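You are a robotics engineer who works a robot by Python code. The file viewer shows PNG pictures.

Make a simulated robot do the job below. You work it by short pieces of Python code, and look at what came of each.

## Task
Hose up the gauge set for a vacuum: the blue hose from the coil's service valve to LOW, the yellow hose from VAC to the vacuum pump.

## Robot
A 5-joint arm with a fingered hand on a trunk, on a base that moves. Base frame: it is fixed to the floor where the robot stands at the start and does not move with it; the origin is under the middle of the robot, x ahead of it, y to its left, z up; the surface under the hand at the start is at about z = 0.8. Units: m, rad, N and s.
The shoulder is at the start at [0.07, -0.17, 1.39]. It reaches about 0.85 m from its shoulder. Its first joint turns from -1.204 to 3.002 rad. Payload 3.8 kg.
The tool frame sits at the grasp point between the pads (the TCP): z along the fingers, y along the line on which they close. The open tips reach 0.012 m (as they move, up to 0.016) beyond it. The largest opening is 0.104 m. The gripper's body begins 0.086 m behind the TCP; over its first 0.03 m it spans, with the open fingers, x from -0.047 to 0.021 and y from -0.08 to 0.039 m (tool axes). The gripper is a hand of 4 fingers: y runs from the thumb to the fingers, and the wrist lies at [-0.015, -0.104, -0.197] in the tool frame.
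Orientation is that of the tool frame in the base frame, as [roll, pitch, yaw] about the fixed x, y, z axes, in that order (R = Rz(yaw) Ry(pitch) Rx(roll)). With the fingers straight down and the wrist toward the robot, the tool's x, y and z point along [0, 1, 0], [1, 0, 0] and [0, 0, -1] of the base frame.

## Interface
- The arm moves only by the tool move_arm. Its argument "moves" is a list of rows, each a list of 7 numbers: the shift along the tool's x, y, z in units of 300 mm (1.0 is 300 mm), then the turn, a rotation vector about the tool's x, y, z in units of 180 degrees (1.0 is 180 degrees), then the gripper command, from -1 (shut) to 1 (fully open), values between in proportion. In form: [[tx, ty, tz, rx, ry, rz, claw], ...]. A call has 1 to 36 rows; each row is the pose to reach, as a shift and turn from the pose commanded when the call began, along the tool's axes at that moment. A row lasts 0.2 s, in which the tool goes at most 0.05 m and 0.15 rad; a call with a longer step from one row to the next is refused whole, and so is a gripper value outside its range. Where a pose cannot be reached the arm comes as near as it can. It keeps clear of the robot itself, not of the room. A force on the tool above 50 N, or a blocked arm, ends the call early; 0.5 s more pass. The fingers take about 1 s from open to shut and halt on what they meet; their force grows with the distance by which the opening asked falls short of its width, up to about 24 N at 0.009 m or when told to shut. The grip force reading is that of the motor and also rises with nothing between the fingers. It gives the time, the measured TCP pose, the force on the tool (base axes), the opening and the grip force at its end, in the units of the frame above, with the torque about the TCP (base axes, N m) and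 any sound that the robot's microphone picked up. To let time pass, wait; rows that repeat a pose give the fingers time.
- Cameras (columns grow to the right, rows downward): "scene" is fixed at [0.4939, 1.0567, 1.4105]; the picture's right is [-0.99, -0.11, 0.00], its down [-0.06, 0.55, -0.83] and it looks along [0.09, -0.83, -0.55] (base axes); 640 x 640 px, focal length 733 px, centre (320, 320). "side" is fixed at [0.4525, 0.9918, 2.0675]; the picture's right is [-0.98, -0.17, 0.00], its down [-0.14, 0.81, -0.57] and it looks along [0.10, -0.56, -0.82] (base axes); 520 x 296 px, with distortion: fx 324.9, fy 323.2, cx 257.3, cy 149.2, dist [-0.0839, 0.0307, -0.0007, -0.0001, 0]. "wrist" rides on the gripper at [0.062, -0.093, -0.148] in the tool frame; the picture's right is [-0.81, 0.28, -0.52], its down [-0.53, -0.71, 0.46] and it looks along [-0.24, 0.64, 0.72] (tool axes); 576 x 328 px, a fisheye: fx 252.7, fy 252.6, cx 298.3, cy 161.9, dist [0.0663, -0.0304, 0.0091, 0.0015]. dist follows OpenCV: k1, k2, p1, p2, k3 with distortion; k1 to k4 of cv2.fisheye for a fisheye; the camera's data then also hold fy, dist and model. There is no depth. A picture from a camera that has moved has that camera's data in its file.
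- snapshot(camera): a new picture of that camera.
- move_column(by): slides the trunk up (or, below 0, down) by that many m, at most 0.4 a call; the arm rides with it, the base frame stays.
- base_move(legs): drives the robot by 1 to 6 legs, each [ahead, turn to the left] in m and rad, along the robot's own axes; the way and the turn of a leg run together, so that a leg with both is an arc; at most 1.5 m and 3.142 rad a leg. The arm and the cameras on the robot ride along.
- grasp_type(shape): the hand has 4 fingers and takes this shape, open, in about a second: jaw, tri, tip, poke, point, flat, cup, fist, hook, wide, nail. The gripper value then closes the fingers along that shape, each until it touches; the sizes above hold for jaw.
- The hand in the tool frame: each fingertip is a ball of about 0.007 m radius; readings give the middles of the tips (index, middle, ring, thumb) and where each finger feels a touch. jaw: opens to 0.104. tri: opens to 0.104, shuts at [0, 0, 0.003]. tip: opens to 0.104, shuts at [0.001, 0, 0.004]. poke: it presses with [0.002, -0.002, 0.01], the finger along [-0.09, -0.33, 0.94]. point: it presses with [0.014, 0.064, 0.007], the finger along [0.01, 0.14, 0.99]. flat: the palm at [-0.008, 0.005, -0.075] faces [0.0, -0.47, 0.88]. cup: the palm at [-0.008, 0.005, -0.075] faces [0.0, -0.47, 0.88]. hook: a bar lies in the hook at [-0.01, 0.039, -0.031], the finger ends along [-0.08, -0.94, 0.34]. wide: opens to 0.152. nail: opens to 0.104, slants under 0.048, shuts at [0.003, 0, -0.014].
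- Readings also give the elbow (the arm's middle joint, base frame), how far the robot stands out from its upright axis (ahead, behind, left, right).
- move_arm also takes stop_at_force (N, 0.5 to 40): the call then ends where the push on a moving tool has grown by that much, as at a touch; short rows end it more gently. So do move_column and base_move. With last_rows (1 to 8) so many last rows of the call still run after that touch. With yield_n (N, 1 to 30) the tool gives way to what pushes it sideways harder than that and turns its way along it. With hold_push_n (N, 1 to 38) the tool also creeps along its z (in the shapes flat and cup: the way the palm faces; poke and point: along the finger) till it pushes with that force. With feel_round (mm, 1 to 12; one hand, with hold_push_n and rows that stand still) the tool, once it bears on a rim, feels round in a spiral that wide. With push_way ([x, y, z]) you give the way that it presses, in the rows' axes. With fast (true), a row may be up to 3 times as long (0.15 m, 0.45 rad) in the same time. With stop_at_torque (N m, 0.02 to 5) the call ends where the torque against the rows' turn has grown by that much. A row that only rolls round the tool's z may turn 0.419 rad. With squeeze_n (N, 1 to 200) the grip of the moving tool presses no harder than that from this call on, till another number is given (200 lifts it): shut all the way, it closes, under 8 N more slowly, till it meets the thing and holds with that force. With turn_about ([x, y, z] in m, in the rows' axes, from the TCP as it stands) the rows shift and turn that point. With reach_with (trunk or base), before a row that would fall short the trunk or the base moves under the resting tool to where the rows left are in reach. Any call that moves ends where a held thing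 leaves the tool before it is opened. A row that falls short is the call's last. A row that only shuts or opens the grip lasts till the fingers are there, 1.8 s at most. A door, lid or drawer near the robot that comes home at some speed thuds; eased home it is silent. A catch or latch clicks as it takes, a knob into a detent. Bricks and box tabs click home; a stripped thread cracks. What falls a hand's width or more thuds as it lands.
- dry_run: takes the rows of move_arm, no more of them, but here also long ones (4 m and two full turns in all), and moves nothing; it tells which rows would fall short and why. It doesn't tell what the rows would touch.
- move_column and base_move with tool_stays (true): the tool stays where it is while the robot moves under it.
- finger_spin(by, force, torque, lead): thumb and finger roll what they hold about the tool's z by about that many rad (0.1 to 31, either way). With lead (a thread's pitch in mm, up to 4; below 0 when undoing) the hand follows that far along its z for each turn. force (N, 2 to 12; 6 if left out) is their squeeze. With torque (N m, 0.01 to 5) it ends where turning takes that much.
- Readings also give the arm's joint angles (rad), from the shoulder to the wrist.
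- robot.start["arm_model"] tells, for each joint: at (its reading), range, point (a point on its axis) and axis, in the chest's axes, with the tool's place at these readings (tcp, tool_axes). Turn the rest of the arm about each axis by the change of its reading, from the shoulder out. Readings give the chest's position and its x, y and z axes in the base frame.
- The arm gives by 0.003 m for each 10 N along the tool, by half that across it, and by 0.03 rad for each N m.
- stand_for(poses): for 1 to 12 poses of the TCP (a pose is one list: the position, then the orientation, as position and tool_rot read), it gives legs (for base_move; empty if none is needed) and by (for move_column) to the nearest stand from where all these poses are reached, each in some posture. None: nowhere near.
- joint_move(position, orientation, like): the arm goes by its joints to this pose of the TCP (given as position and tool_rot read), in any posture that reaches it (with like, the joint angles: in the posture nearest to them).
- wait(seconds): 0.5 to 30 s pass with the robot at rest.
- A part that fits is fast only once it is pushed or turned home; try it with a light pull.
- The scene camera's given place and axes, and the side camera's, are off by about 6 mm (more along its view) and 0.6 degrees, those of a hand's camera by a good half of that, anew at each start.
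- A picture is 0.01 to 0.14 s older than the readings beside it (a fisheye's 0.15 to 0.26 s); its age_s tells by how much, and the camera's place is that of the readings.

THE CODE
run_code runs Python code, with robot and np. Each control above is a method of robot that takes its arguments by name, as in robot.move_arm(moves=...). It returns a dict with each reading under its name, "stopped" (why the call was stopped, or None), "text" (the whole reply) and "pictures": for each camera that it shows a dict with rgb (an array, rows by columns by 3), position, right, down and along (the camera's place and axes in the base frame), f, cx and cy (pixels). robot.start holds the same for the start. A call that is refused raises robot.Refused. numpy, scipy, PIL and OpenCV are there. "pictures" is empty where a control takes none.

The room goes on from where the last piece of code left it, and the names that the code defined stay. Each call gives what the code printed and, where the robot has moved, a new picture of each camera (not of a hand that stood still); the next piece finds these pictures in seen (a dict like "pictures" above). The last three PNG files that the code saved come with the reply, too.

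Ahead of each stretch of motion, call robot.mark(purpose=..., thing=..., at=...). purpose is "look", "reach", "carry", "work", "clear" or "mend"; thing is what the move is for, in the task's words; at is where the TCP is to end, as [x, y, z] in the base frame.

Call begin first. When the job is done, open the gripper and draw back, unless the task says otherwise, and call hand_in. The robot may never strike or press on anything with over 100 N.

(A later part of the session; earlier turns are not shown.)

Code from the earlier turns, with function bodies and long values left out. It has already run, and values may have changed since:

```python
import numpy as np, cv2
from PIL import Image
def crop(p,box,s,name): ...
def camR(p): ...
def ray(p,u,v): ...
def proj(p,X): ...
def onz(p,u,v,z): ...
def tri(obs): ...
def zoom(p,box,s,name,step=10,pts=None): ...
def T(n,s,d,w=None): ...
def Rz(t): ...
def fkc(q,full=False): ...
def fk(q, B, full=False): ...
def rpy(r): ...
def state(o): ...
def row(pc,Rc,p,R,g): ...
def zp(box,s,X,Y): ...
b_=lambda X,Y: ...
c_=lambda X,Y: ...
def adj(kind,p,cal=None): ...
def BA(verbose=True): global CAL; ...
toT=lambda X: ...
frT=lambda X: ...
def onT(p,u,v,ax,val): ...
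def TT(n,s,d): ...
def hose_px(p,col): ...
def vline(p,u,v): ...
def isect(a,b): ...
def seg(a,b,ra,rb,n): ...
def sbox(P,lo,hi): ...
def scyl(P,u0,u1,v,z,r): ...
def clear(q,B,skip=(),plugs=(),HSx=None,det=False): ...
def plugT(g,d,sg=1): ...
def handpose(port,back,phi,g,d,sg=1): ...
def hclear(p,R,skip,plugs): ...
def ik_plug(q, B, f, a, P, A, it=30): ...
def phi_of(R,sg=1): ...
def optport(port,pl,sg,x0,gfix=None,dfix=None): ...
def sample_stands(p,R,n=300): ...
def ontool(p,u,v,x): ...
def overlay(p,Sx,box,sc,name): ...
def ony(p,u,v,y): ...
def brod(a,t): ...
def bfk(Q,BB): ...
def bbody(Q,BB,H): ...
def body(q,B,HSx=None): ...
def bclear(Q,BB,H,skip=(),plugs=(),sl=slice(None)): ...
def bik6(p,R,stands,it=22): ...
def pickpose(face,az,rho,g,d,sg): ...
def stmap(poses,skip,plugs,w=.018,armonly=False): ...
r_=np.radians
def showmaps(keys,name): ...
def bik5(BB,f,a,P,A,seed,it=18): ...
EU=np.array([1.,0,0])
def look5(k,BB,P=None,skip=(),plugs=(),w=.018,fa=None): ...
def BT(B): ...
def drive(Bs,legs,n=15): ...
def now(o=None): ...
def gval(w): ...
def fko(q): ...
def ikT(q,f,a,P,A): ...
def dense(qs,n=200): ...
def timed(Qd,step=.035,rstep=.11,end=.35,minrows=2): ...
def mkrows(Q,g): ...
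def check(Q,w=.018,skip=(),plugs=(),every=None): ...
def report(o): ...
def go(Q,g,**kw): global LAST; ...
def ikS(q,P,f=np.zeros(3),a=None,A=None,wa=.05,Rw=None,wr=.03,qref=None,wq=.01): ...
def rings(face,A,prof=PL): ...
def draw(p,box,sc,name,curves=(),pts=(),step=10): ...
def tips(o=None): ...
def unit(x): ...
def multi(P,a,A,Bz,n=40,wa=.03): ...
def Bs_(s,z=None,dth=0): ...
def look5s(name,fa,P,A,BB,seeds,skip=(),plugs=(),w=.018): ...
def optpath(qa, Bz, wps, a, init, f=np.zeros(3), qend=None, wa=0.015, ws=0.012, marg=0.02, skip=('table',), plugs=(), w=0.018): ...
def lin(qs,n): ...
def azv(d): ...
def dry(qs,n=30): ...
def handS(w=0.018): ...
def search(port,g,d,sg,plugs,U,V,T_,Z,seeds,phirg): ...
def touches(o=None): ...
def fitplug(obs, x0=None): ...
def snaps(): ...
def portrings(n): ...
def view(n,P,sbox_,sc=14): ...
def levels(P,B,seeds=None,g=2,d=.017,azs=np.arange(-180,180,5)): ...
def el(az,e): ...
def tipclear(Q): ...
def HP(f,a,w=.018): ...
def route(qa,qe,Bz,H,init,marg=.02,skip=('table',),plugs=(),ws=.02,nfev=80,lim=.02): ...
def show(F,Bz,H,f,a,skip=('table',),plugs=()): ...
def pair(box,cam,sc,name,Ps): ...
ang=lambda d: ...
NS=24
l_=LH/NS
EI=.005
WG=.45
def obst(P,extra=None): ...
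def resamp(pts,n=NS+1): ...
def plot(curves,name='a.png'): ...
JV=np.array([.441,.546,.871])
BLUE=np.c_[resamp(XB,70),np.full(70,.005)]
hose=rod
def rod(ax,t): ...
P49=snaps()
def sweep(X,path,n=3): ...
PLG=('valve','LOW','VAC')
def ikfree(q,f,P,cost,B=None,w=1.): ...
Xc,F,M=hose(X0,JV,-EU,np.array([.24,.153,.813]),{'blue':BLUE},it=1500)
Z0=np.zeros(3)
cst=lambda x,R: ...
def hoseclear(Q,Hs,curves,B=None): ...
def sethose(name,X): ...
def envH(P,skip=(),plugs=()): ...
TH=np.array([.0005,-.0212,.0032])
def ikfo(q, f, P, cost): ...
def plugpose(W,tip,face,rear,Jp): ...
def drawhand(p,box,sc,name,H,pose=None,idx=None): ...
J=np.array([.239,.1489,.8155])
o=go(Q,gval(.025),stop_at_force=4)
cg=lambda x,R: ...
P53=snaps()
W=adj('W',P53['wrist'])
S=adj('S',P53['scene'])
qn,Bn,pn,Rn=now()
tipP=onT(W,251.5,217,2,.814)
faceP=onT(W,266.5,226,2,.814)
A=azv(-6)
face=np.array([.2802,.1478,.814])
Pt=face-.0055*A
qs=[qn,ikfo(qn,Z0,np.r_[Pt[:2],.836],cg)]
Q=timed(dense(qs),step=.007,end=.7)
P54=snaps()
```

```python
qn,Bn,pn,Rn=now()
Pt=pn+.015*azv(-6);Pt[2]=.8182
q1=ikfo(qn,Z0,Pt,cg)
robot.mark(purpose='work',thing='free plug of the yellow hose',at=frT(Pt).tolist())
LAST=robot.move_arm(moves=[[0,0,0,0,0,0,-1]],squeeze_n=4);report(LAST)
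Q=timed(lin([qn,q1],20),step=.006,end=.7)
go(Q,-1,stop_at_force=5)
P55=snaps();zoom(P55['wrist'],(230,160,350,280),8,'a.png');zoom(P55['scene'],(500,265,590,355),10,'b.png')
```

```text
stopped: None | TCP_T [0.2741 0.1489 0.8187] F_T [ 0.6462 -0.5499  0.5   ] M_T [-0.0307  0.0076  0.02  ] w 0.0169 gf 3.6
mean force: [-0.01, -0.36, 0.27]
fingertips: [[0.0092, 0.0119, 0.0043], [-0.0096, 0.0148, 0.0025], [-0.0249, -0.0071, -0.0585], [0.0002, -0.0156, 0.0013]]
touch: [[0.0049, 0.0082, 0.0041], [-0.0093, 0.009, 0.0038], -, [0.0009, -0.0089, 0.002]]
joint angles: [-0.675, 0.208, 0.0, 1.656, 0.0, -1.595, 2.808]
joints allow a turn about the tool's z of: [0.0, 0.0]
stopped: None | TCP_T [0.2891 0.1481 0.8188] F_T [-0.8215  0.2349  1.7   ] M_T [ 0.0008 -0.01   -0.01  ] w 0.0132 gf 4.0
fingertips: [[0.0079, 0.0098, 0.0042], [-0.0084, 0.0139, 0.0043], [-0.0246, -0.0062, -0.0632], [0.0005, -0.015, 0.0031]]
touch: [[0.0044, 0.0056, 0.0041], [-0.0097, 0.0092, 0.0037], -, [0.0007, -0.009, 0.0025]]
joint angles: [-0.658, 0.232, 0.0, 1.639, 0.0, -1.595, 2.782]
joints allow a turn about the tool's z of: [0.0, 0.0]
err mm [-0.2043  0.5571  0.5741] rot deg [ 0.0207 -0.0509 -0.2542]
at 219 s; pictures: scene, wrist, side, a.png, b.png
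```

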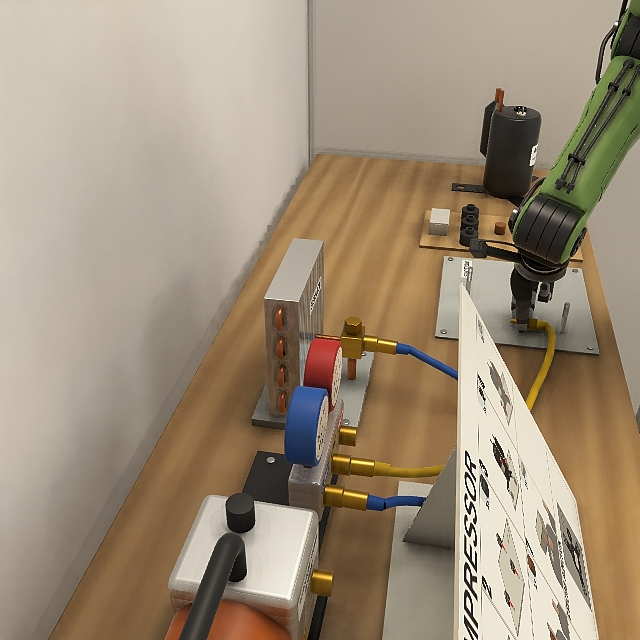

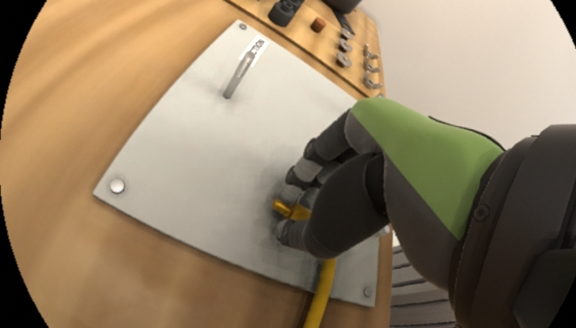

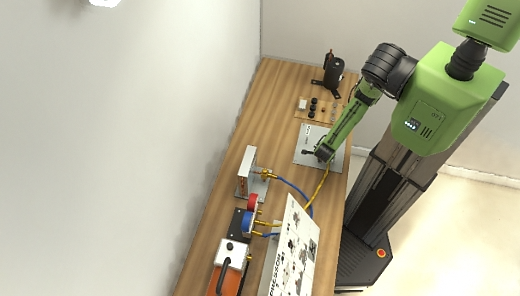

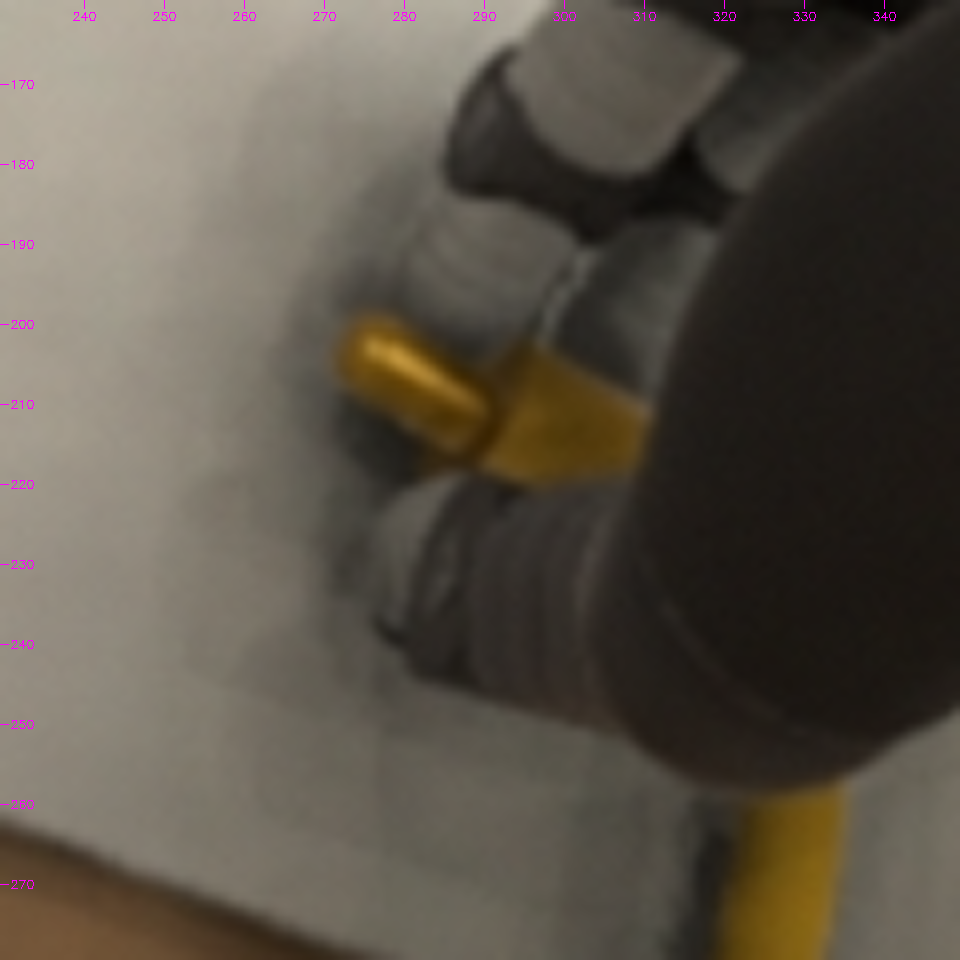

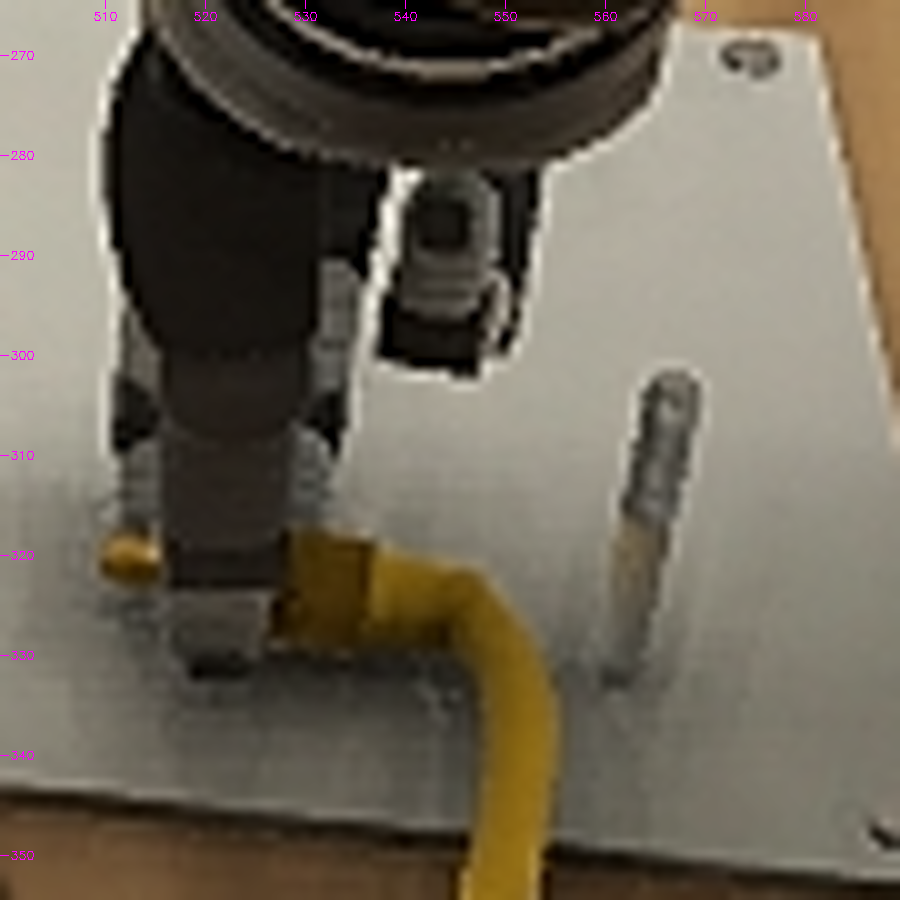

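```python
qn,Bn,pn,Rn=now()
cg=lambda x,R:[R[2,1]*30,(R[2,0]+np.sin(r_(2.5)))*30]
Pt=pn-.0115*azv(-5);Pt[2]=.8178
q1=ikfo(qn,Z0,Pt,cg)
robot.mark(purpose='reach',thing='free plug of the yellow hose',at=frT(Pt).tolist())
Q=np.vstack([qn,timed(lin([qn,q1],20),step=.006,end=.7)])
rows=mkrows(Q,gval(.027));rows[0]=[0,0,0,0,0,0,gval(.027)]
LAST=robot.move_arm(moves=rows,stop_at_force=4);report(LAST);print(now()[3])
P56=snaps();zoom(P56['wrist'],(230,160,350,280),8,'a.png');zoom(P56['scene'],(500,265,590,355),10,'b.png')
```

```text
stopped: None | TCP_T [0.2784 0.1497 0.8172] F_T [-0.3426 -0.7298 -0.3   ] M_T [-0.0016  0.0199 -0.01  ] w 0.0287 gf 0.0
fingertips: [[0.0077, 0.0212, 0.0034], [-0.0077, 0.0213, 0.0036], [-0.0257, -0.0076, -0.0561], [0.0001, -0.0216, 0.0028]]
joint angles: [-0.663, 0.215, 0.0, 1.641, 0.0, -1.599, 2.789]
joints allow a turn about the tool's z of: [0.0, 0.0]
[[ 0.9932 -0.1084 -0.043 ]
 [-0.1084 -0.9941  0.0021]
 [-0.043   0.0026 -0.9991]]
at 221 s; pictures: scene, wrist, side, a.png, b.png
```

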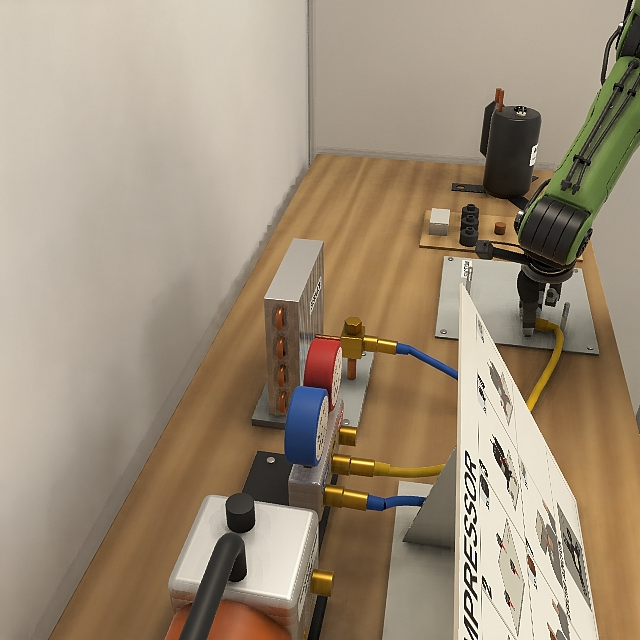

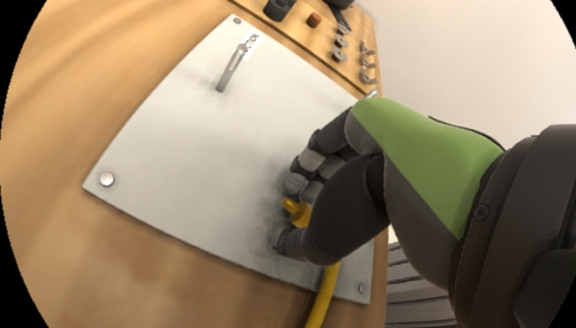

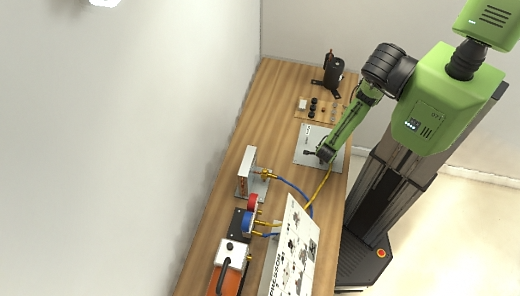

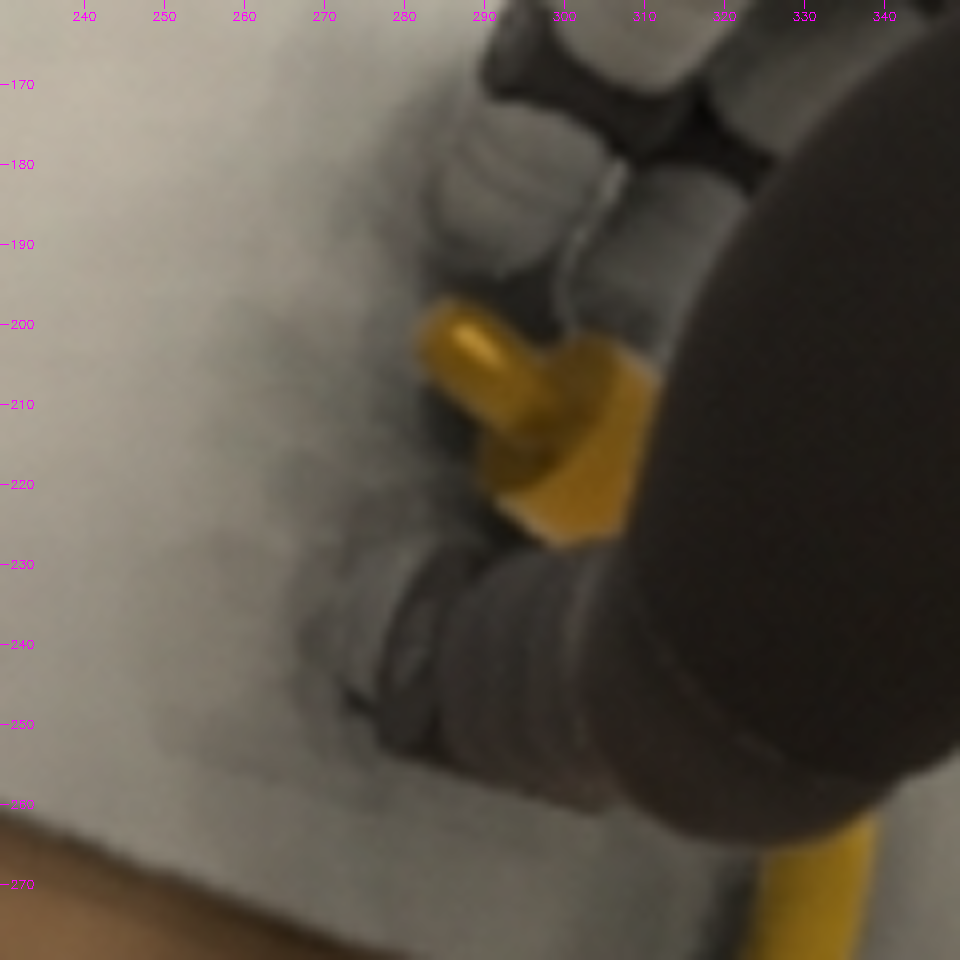

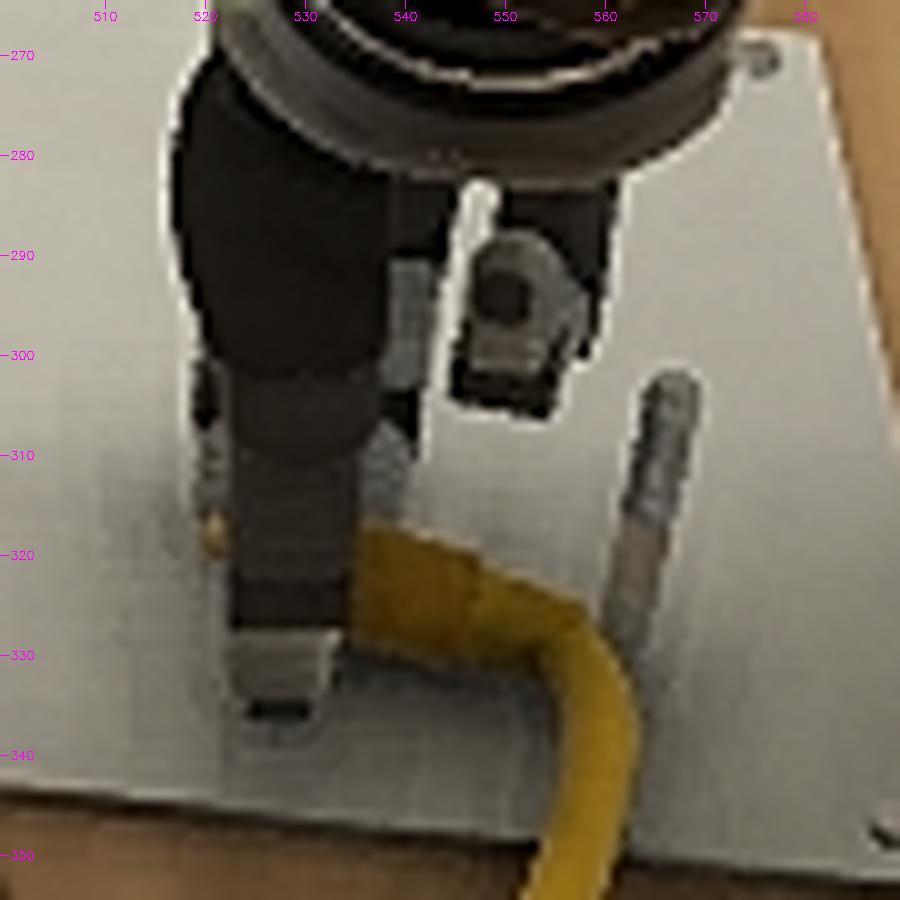

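```python
pair((380,420,480,640),'scene',3,'a.png',[P53,P54,P55,P56])
pair((440,260,600,440),'scene',2,'b.png',[P53,P54,P55,P56])
pair((270,140,350,260),'side',4,'c.png',[P53,P54,P55,P56])
W=adj('W',P56['wrist']);S=adj('S',P56['scene'])
tipP=onT(W,283,200,2,.814);faceP=onT(W,298,211.5,2,.814)
print(tipP,faceP,'az',np.degrees(np.arctan2(*(tipP-faceP)[1::-1])),'J',onT(S,556,329.5,2,.814))
```

```text
[0.2878 0.1418 0.814 ] [0.2735 0.1449 0.814 ] az -12.208493258413842 J [0.2384 0.16   0.814 ]
at 221 s; pictures: b.png, t.png, c.png
```

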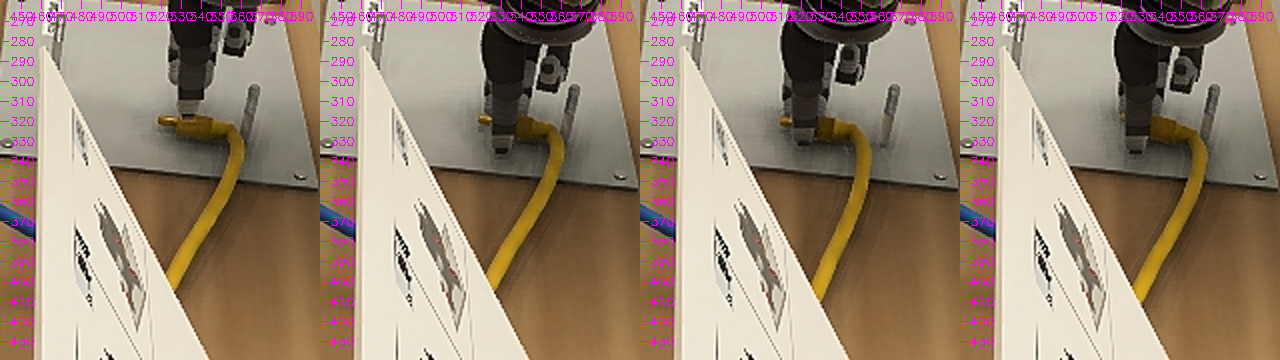

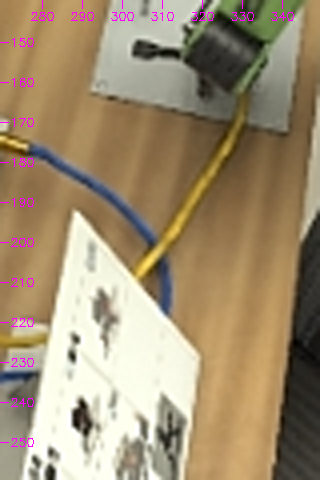

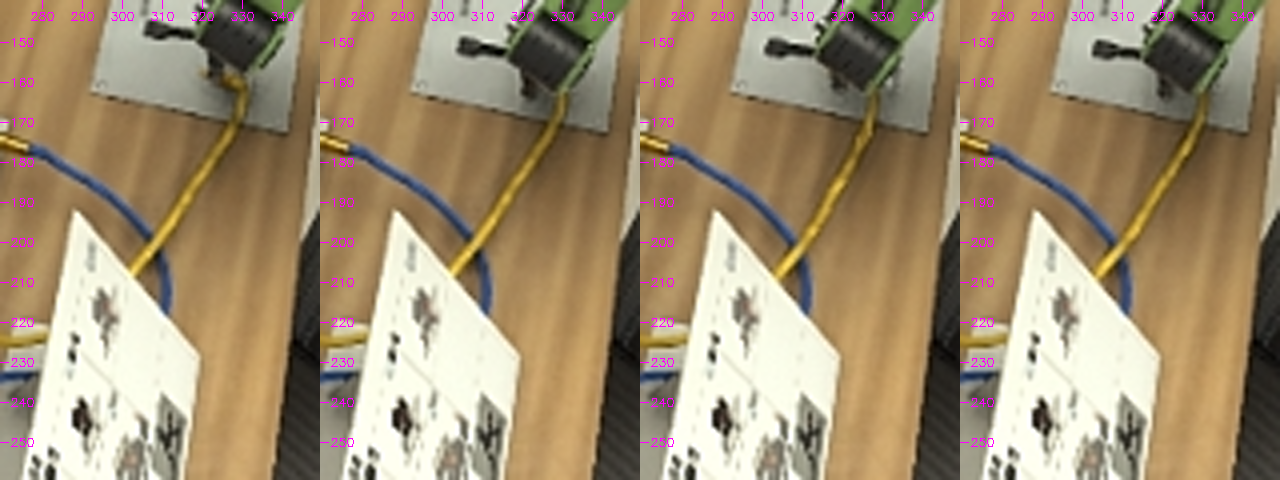

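```python
ims=[]
for P in (P53,P55,P56):
    zoom(P['scene'],(380,420,490,640),4,'t0.png',20);ims.append(np.array(Image.open('t0.png')))
Image.fromarray(np.hstack(ims)).save('a.png')
d=np.abs(P56['scene']['rgb'].astype(int)-P53['scene']['rgb'].astype(int)).max(2)
Image.fromarray(np.clip(d*3,0,255).astype(np.uint8)).save('b.png')
d=np.abs(P53['scene']['rgb'].astype(int)-P49['scene']['rgb'].astype(int)).max(2)
Image.fromarray(np.clip(d*3,0,255).astype(np.uint8)).save('c.png')
```

```text
at 221 s; pictures: a.png, b.png, c.png
```

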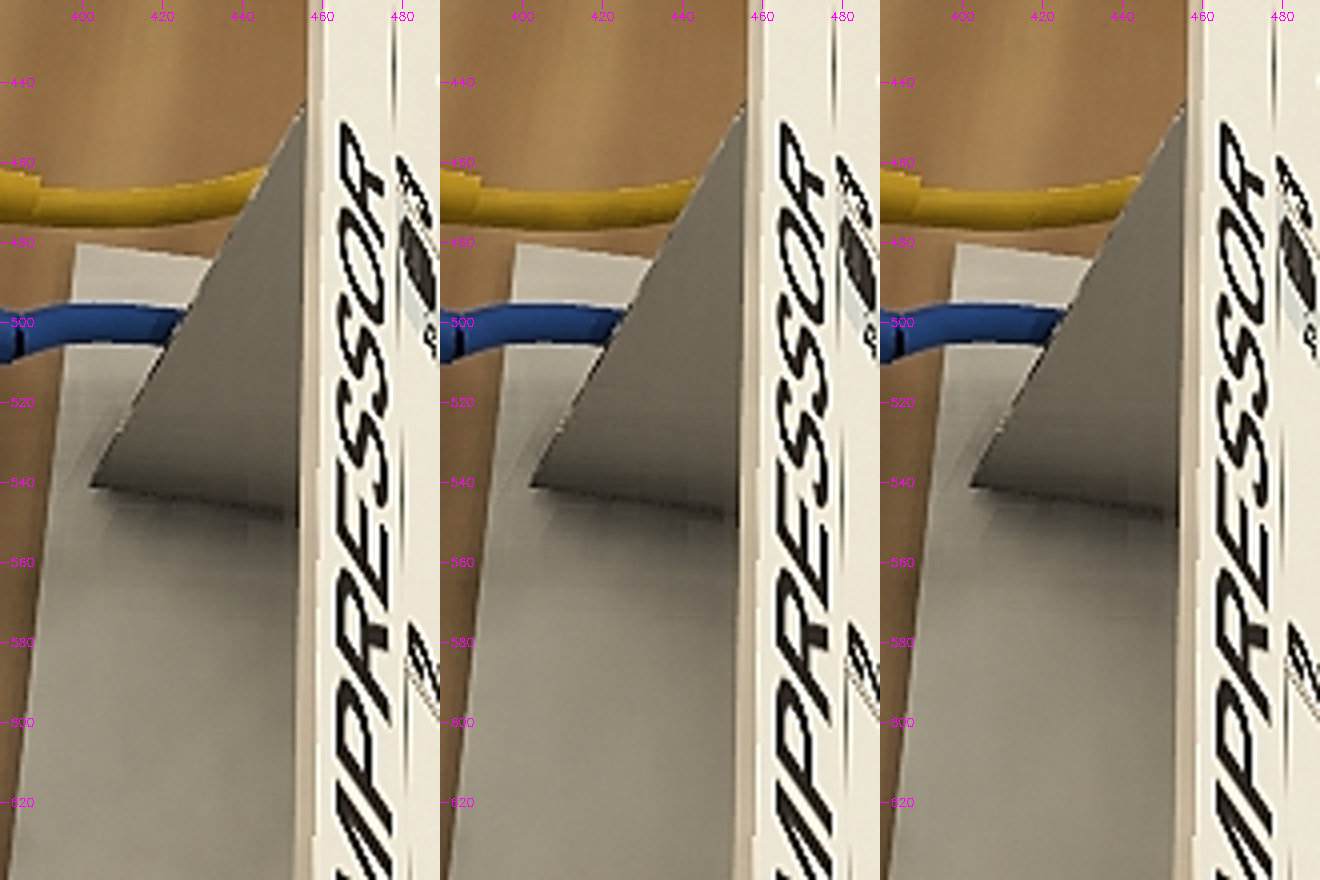

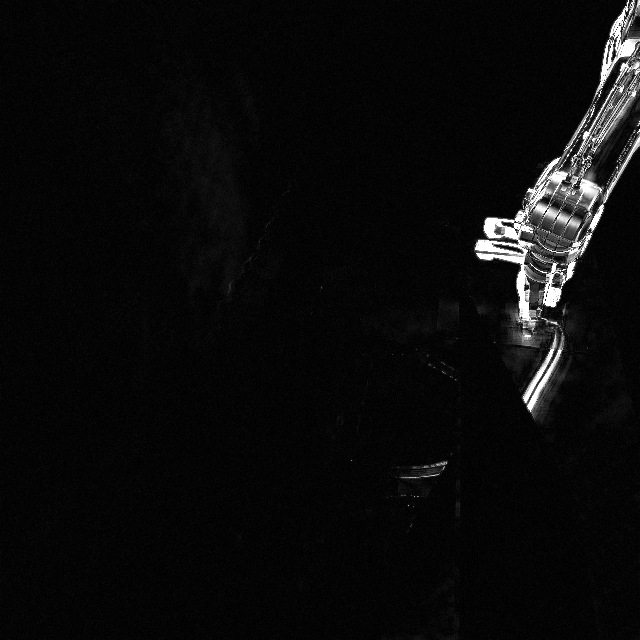

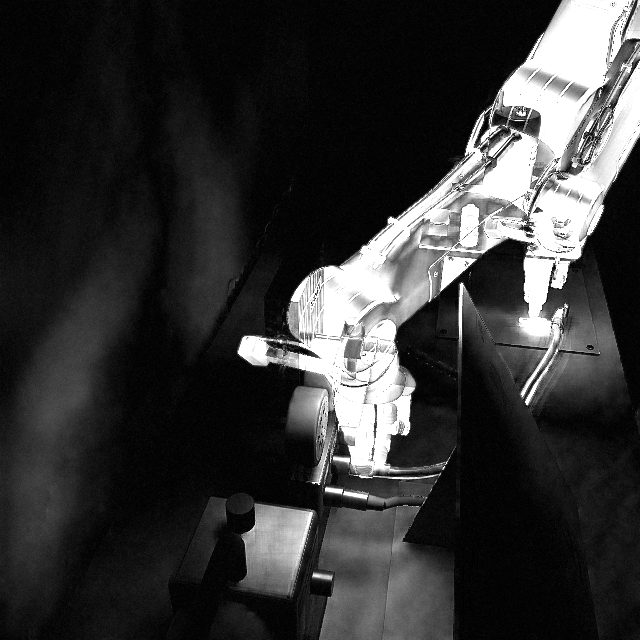

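```python
def endforce(X):
    # force of the hose on the plug at its pinned end
    n=len(X);k=EI/l_**3;d=X[-1]-X[-2];L=np.linalg.norm(d)
    g=4e3*(L-l_)*d/L+k*(X[-1]-2*X[-2]+X[-3]);return -g-[0,0,WG*l_*.5]
res={}
for u in (.20,.24,.28,.32,.36):
    X=Xc.copy()
    for v in (.15,.17,.19,.21,.24,.27):
        Pj=np.array([u,v,.812]);X=X+np.linspace(0,1,NS+1)[:,None]**2*(Pj-X[-1])
        X,F,M=hose(X,JV,-EU,Pj,{'blue':BLUE},it=1200);res[u,v]=X
        print(u,v,'F',np.round(endforce(X),2),'dir az',round(np.degrees(np.arctan2(*(X[-2]-X[-1])[1::-1]))),{k:np.round(f_,2).tolist() for k,f_ in F.items()})
o=robot.wait(seconds=6);print(o['text'])
```

```text
0.2 0.15 F [0.82 1.74 0.18] dir az 65 {'blue': [0.02, 0.0, -0.03]}
0.2 0.17 F [ 0.19  0.53 -0.01] dir az 69 {}
0.2 0.19 F [-0.01  0.12 -0.07] dir az 77 {}
0.2 0.21 F [-0.08 -0.03 -0.09] dir az 83 {}
0.2 0.24 F [-0.13 -0.14 -0.08] dir az 93 {'table': [0.0, 0.0, -0.03]}
0.2 0.27 F [-0.19 -0.76 -0.01] dir az 108 {'table': [0.0, 0.0, -0.29], 'board': [-0.72, 0.4, 0.42], 'foot': [-0.0, 0.01, -0.4]}
0.24 0.15 F [0.14 0.62 0.02] dir az 76 {'blue': [0.05, 0.01, -0.06]}
0.24 0.17 F [-0.02  0.16 -0.06] dir az 83 {'blue': [0.0, 0.0, -0.0]}
0.24 0.19 F [-0.07 -0.   -0.08] dir az 90 {}
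0.24 0.21 F [-0.1  -0.1  -0.09] dir az 97 {'table': [0.0, 0.0, -0.02]}
0.24 0.24 F [-0.13 -0.18 -0.08] dir az 106 {'table': [0.0, 0.0, -0.04]}
0.24 0.27 F [-0.08 -0.71 -0.01] dir az 122 {'table': [0.0, 0.0, -0.29], 'board': [-0.7, 0.38, 0.4], 'foot': [0.0, 0.0, -0.34]}
0.28 0.15 F [-0.02  0.3  -0.02] dir az 89 {'blue': [0.05, 0.01, -0.07]}
0.28 0.17 F [-0.07  0.07 -0.07] dir az 96 {'blue': [0.02, -0.01, -0.02]}
0.28 0.19 F [-0.09 -0.05 -0.09] dir az 102 {'table': [0.0, 0.0, -0.01]}
0.28 0.21 F [-0.1  -0.13 -0.08] dir az 108 {'table': [0.0, 0.0, -0.03]}
0.28 0.24 F [-0.12 -0.2  -0.08] dir az 117 {'table': [0.0, 0.0, -0.05]}
0.28 0.27 F [-0.03 -0.55 -0.03] dir az 133 {'table': [0.0, 0.0, -0.25], 'board': [-0.29, 0.31, 0.16]}
0.32 0.15 F [-0.06  0.17 -0.07] dir az 97 {'blue': [-0.01, -0.0, 0.01]}
0.32 0.17 F [-0.07 -0.03 -0.06] dir az 103 {'table': [0.0, 0.0, -0.11], 'blue': [-0.08, -0.02, 0.09]}
0.32 0.19 F [ 0.02 -0.54 -0.02] dir az 110 {'table': [0.0, 0.0, -0.49], 'blue': [-0.5, 0.16, 0.33]}
0.32 0.21 F [ 0.13 -0.96  0.  ] dir az 123 {'table': [0.0, 0.0, -0.82], 'blue': [-1.23, 0.23, 0.34]}
0.32 0.24 F [ 0.29 -1.27  0.02] dir az 143 {'table': [0.0, 0.0, -1.39], 'blue': [-1.71, 0.35, 0.69]}
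0.32 0.27 F [ 0.2  -0.87 -0.01] dir az 168 {'table': [0.0, 0.0, -4.05], 'blue': [-0.88, 1.08, 4.26]}
0.36 0.15 F [-0.09  0.14 -0.07] dir az 106 {}
0.36 0.17 F [-0.09  0.01 -0.09] dir az 113 {'table': [0.0, 0.0, -0.0]}
0.36 0.19 F [-0.01 -0.27 -0.04] dir az 119 {'table': [0.0, 0.0, -0.22], 'blue': [-0.22, 0.07, 0.14]}
0.36 0.21 F [ 0.14 -0.63 -0.02] dir az 130 {'table': [0.0, 0.0, -0.49], 'blue': [-0.81, 0.12, 0.24]}
0.36 0.24 F [ 0.31 -0.85 -0.01] dir az 156 {'table': [0.0, 0.0, -2.33], 'blue': [-1.14, 0.34, 2.09]}
0.36 0.27 F [ 0.35 -0.83  0.01] dir az 173 {'table': [0.0, 0.0, -4.17], 'blue': [-1.33, 0.56, 3.92]}
t: 226.9
position: [0.2894, 0.1269, 0.8172]
tool_rot: [3.139, 0.043, -0.189]
force: [0.7, 0.0, -0.4]
mean force: [0.08, -0.06, 0.11]
moment: [-0.01, -0.01, 0.0]
gripper_width: 0.0287
gripper_force: 0.1
shape: tri
fingertips: [[0.0077, 0.0212, 0.0034], [-0.0077, 0.0213, 0.0036], [-0.0257, -0.0076, -0.0561], [0.0001, -0.0216, 0.0028]]
joint angles: [-0.663, 0.215, 0.0, 1.641, 0.0, -1.599, 2.789]
elbow: [0.177, 0.0491, 1.198]
trunk travel left (down, up): [-0.93, 0.01]
robot x, y, heading: [0.0376, 0.2811, 0.964]
stands out: [0.272, 0.272, 0.309, 0.333]
chest position: [0.0413, 0.2807, 1.4777]
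chest axes: [[0.569, 0.8224, 0.0], [-0.8224, 0.569, 0.0002], [0.0001, -0.0001, 1.0]]
at 227 s; pictures: scene, wrist, side
```

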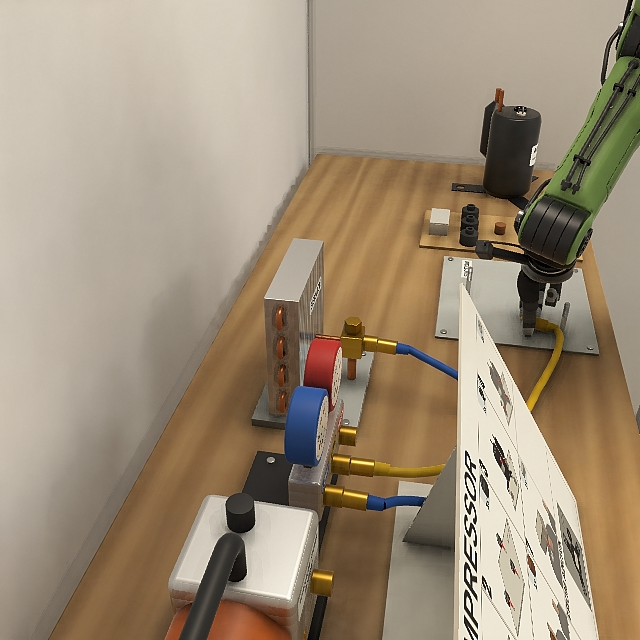

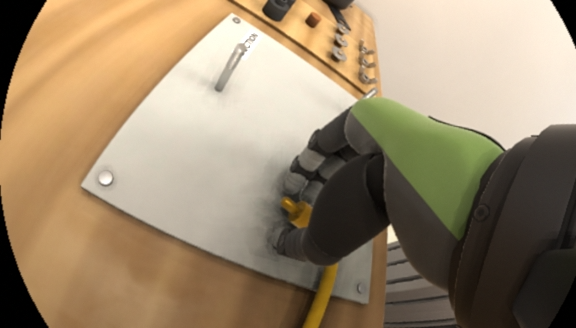

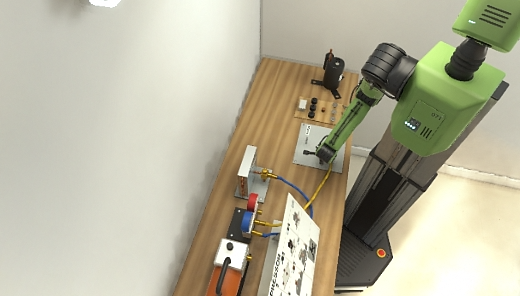

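```python
LAST=o
print('plate edge',onT(S,598,352.5,2,.805),onT(S,435,336.5,2,.805))
qn,Bn,pn,Rn=now()
Pt=pn-.0085*azv(-6)+[0,-.0015,0];Pt[2]=.818
q1=ikfo(qn,Z0,Pt,cg)
robot.mark(purpose='mend',thing='free plug of the yellow hose',at=frT(Pt).tolist())
o=go(timed(lin([qn,q1],20),step=.006,end=.7),gval(.027),stop_at_force=3)
assert not o['stopped']
LAST=robot.move_arm(moves=[[0,0,0,0,0,0,-1]],squeeze_n=4);report(LAST)
P57=snaps();zoom(P57['wrist'],(230,160,350,280),8,'a.png');zoom(P57['scene'],(500,265,590,355),10,'b.png')
```

```text
plate edge [0.182 0.194 0.805] [0.4097 0.1986 0.805 ]
stopped: None | TCP_T [0.2699 0.1493 0.8199] F_T [-0.3346 -0.8295  0.6   ] M_T [-0.0215  0.0183  0.01  ] w 0.0287 gf 0.0
fingertips: [[0.0077, 0.0212, 0.0034], [-0.0077, 0.0213, 0.0036], [-0.0257, -0.0076, -0.0561], [0.0001, -0.0216, 0.0028]]
joint angles: [-0.674, 0.201, 0.0, 1.649, 0.0, -1.599, 2.808]
joints allow a turn about the tool's z of: [0.0, 0.0]
err mm [0.0564 0.2369 1.9   ] rot deg [-0.0088  0.1957 -0.0924]
stopped: None | TCP_T [0.2702 0.1491 0.8201] F_T [-1.2122  0.1031 -0.2   ] M_T [-0.0108  0.0092 -0.03  ] w 0.0145 gf 3.5
mean force: [-0.1, -0.03, 0.19]
fingertips: [[0.008, 0.0133, 0.0038], [-0.0089, 0.0119, 0.0045], [-0.0251, -0.0075, -0.0568], [0.0001, -0.0159, 0.0031]]
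touch: [[0.007, 0.0066, 0.004], [-0.0091, 0.0063, 0.0039], -, [0.0003, -0.0107, 0.003]]
joint angles: [-0.674, 0.201, 0.0, 1.649, 0.0, -1.599, 2.806]
joints allow a turn about the tool's z of: [0.0, 0.0]
at 229 s; pictures: scene, wrist, side, a.png, b.png
```

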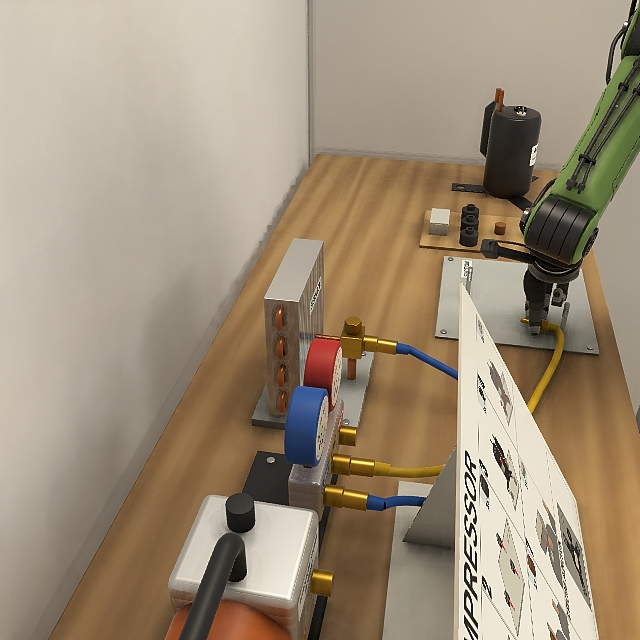

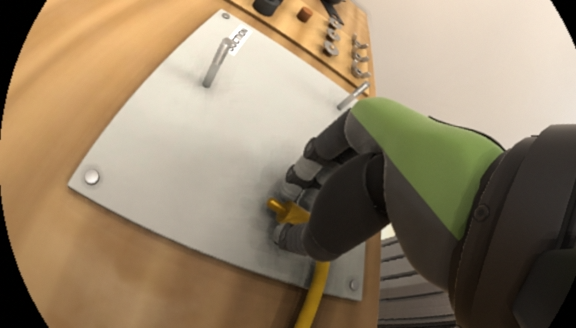

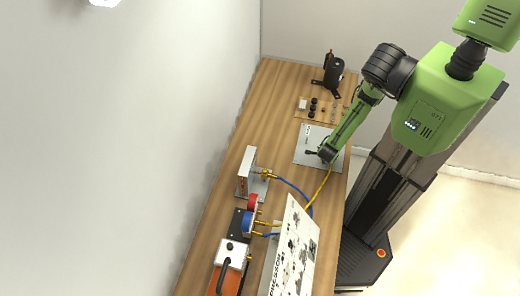

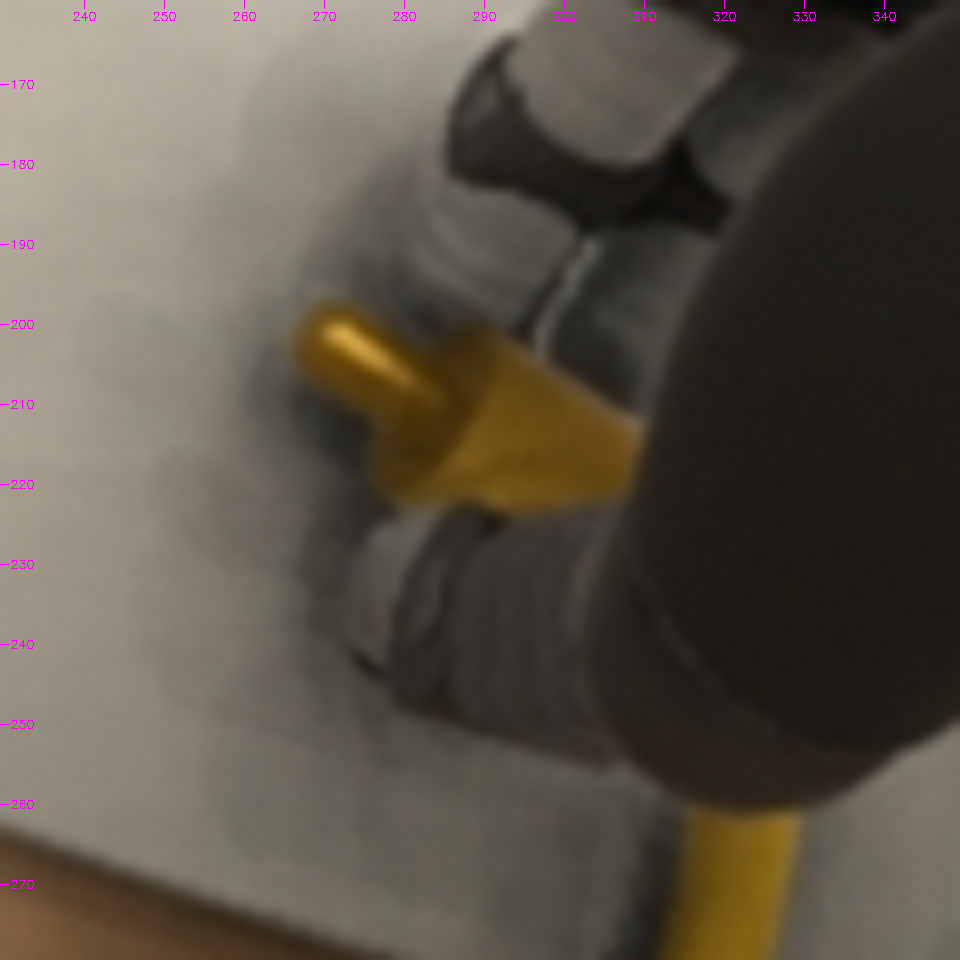

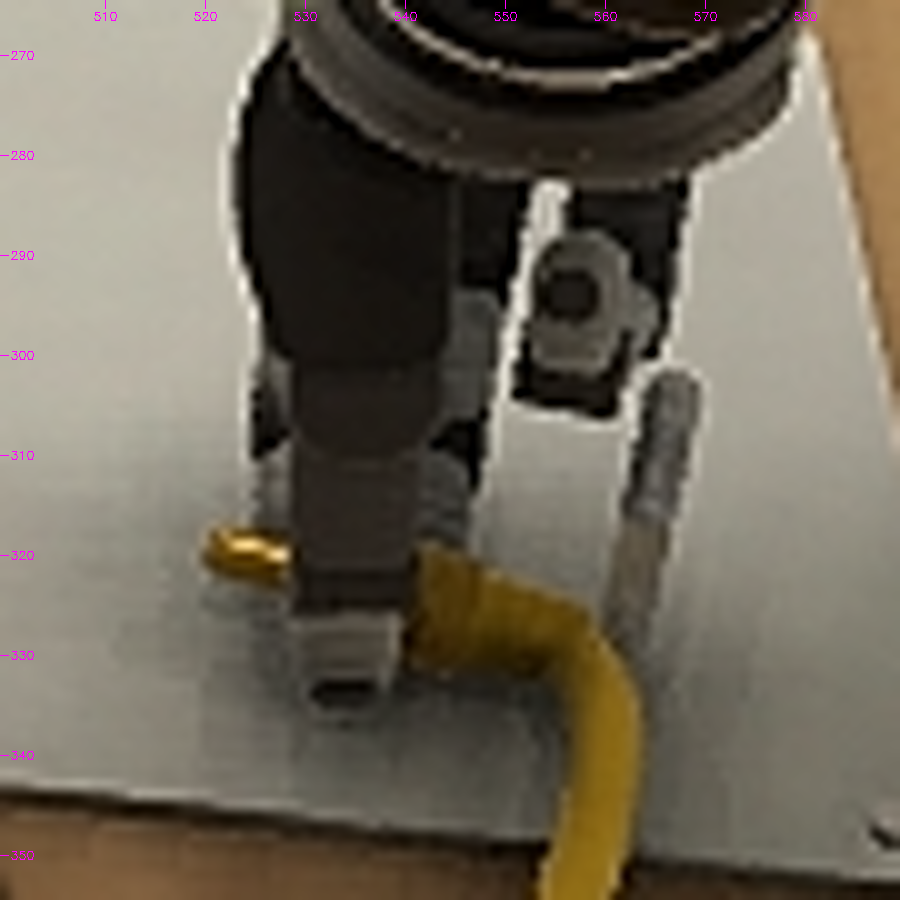

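```python
qn,Bn,pn,Rn=now()
Pt=np.array([.304,.166,.8205])
qm=ikfo(qn,Z0,np.array([.283,.153,.8215]),cg);q1=ikfo(qm,Z0,Pt,cg)
Q=timed(dense([qn,qm,q1]),step=.008,end=.7)
check(Q,w=.018,skip=('table','yellow'),plugs=PLG)
robot.mark(purpose='mend',thing='free plug of the yellow hose',at=frT(Pt).tolist())
go(Q,-1,stop_at_force=5)
o=robot.wait(seconds=25);LAST=o;print([l for l in o['text'].split('\n') if l.startswith(('mean','touch'))],now()[3])
P58=snaps();zoom(P58['wrist'],(230,160,350,280),8,'a.png');zoom(P58['scene'],(480,265,590,375),8,'b.png')
```

```text
rows 6 min clear (0.0077, 'studs', 30) at 0 end (0.0306, 'studs', 29)
stopped: None | TCP_T [0.3033 0.1653 0.8197] F_T [-0.7333 -0.8616  0.2   ] M_T [-0.0108  0.0092  0.01  ] w 0.0126 gf 3.9
fingertips: [[0.008, 0.0133, 0.0038], [-0.0089, 0.0119, 0.0045], [-0.0252, -0.0064, -0.0618], [0.0001, -0.0159, 0.0031]]
touch: [[0.0072, 0.0078, 0.0051], [-0.0089, 0.0073, 0.0045], -, [-0.0004, -0.0096, 0.0029]]
joint angles: [-0.611, 0.239, 0.0, 1.628, 0.0, -1.625, 2.749]
joints allow a turn about the tool's z of: [0.0, 0.0]
err mm [-0.6765 -0.7415 -0.8   ] rot deg [ 0.0116 -0.3243 -0.1848]
['mean force: [-0.44, -0.85, -0.01]', 'touch: [[0.0073, 0.0071, 0.0038], [-0.0094, 0.0074, 0.0035], -, [-0.001, -0.0095, 0.003]]'] [[ 0.9968 -0.0707 -0.0379]
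 [-0.0706 -0.9975  0.0033]
 [-0.038  -0.0006 -0.9993]]
at 256 s; pictures: scene, wrist, side, a.png, b.png
```

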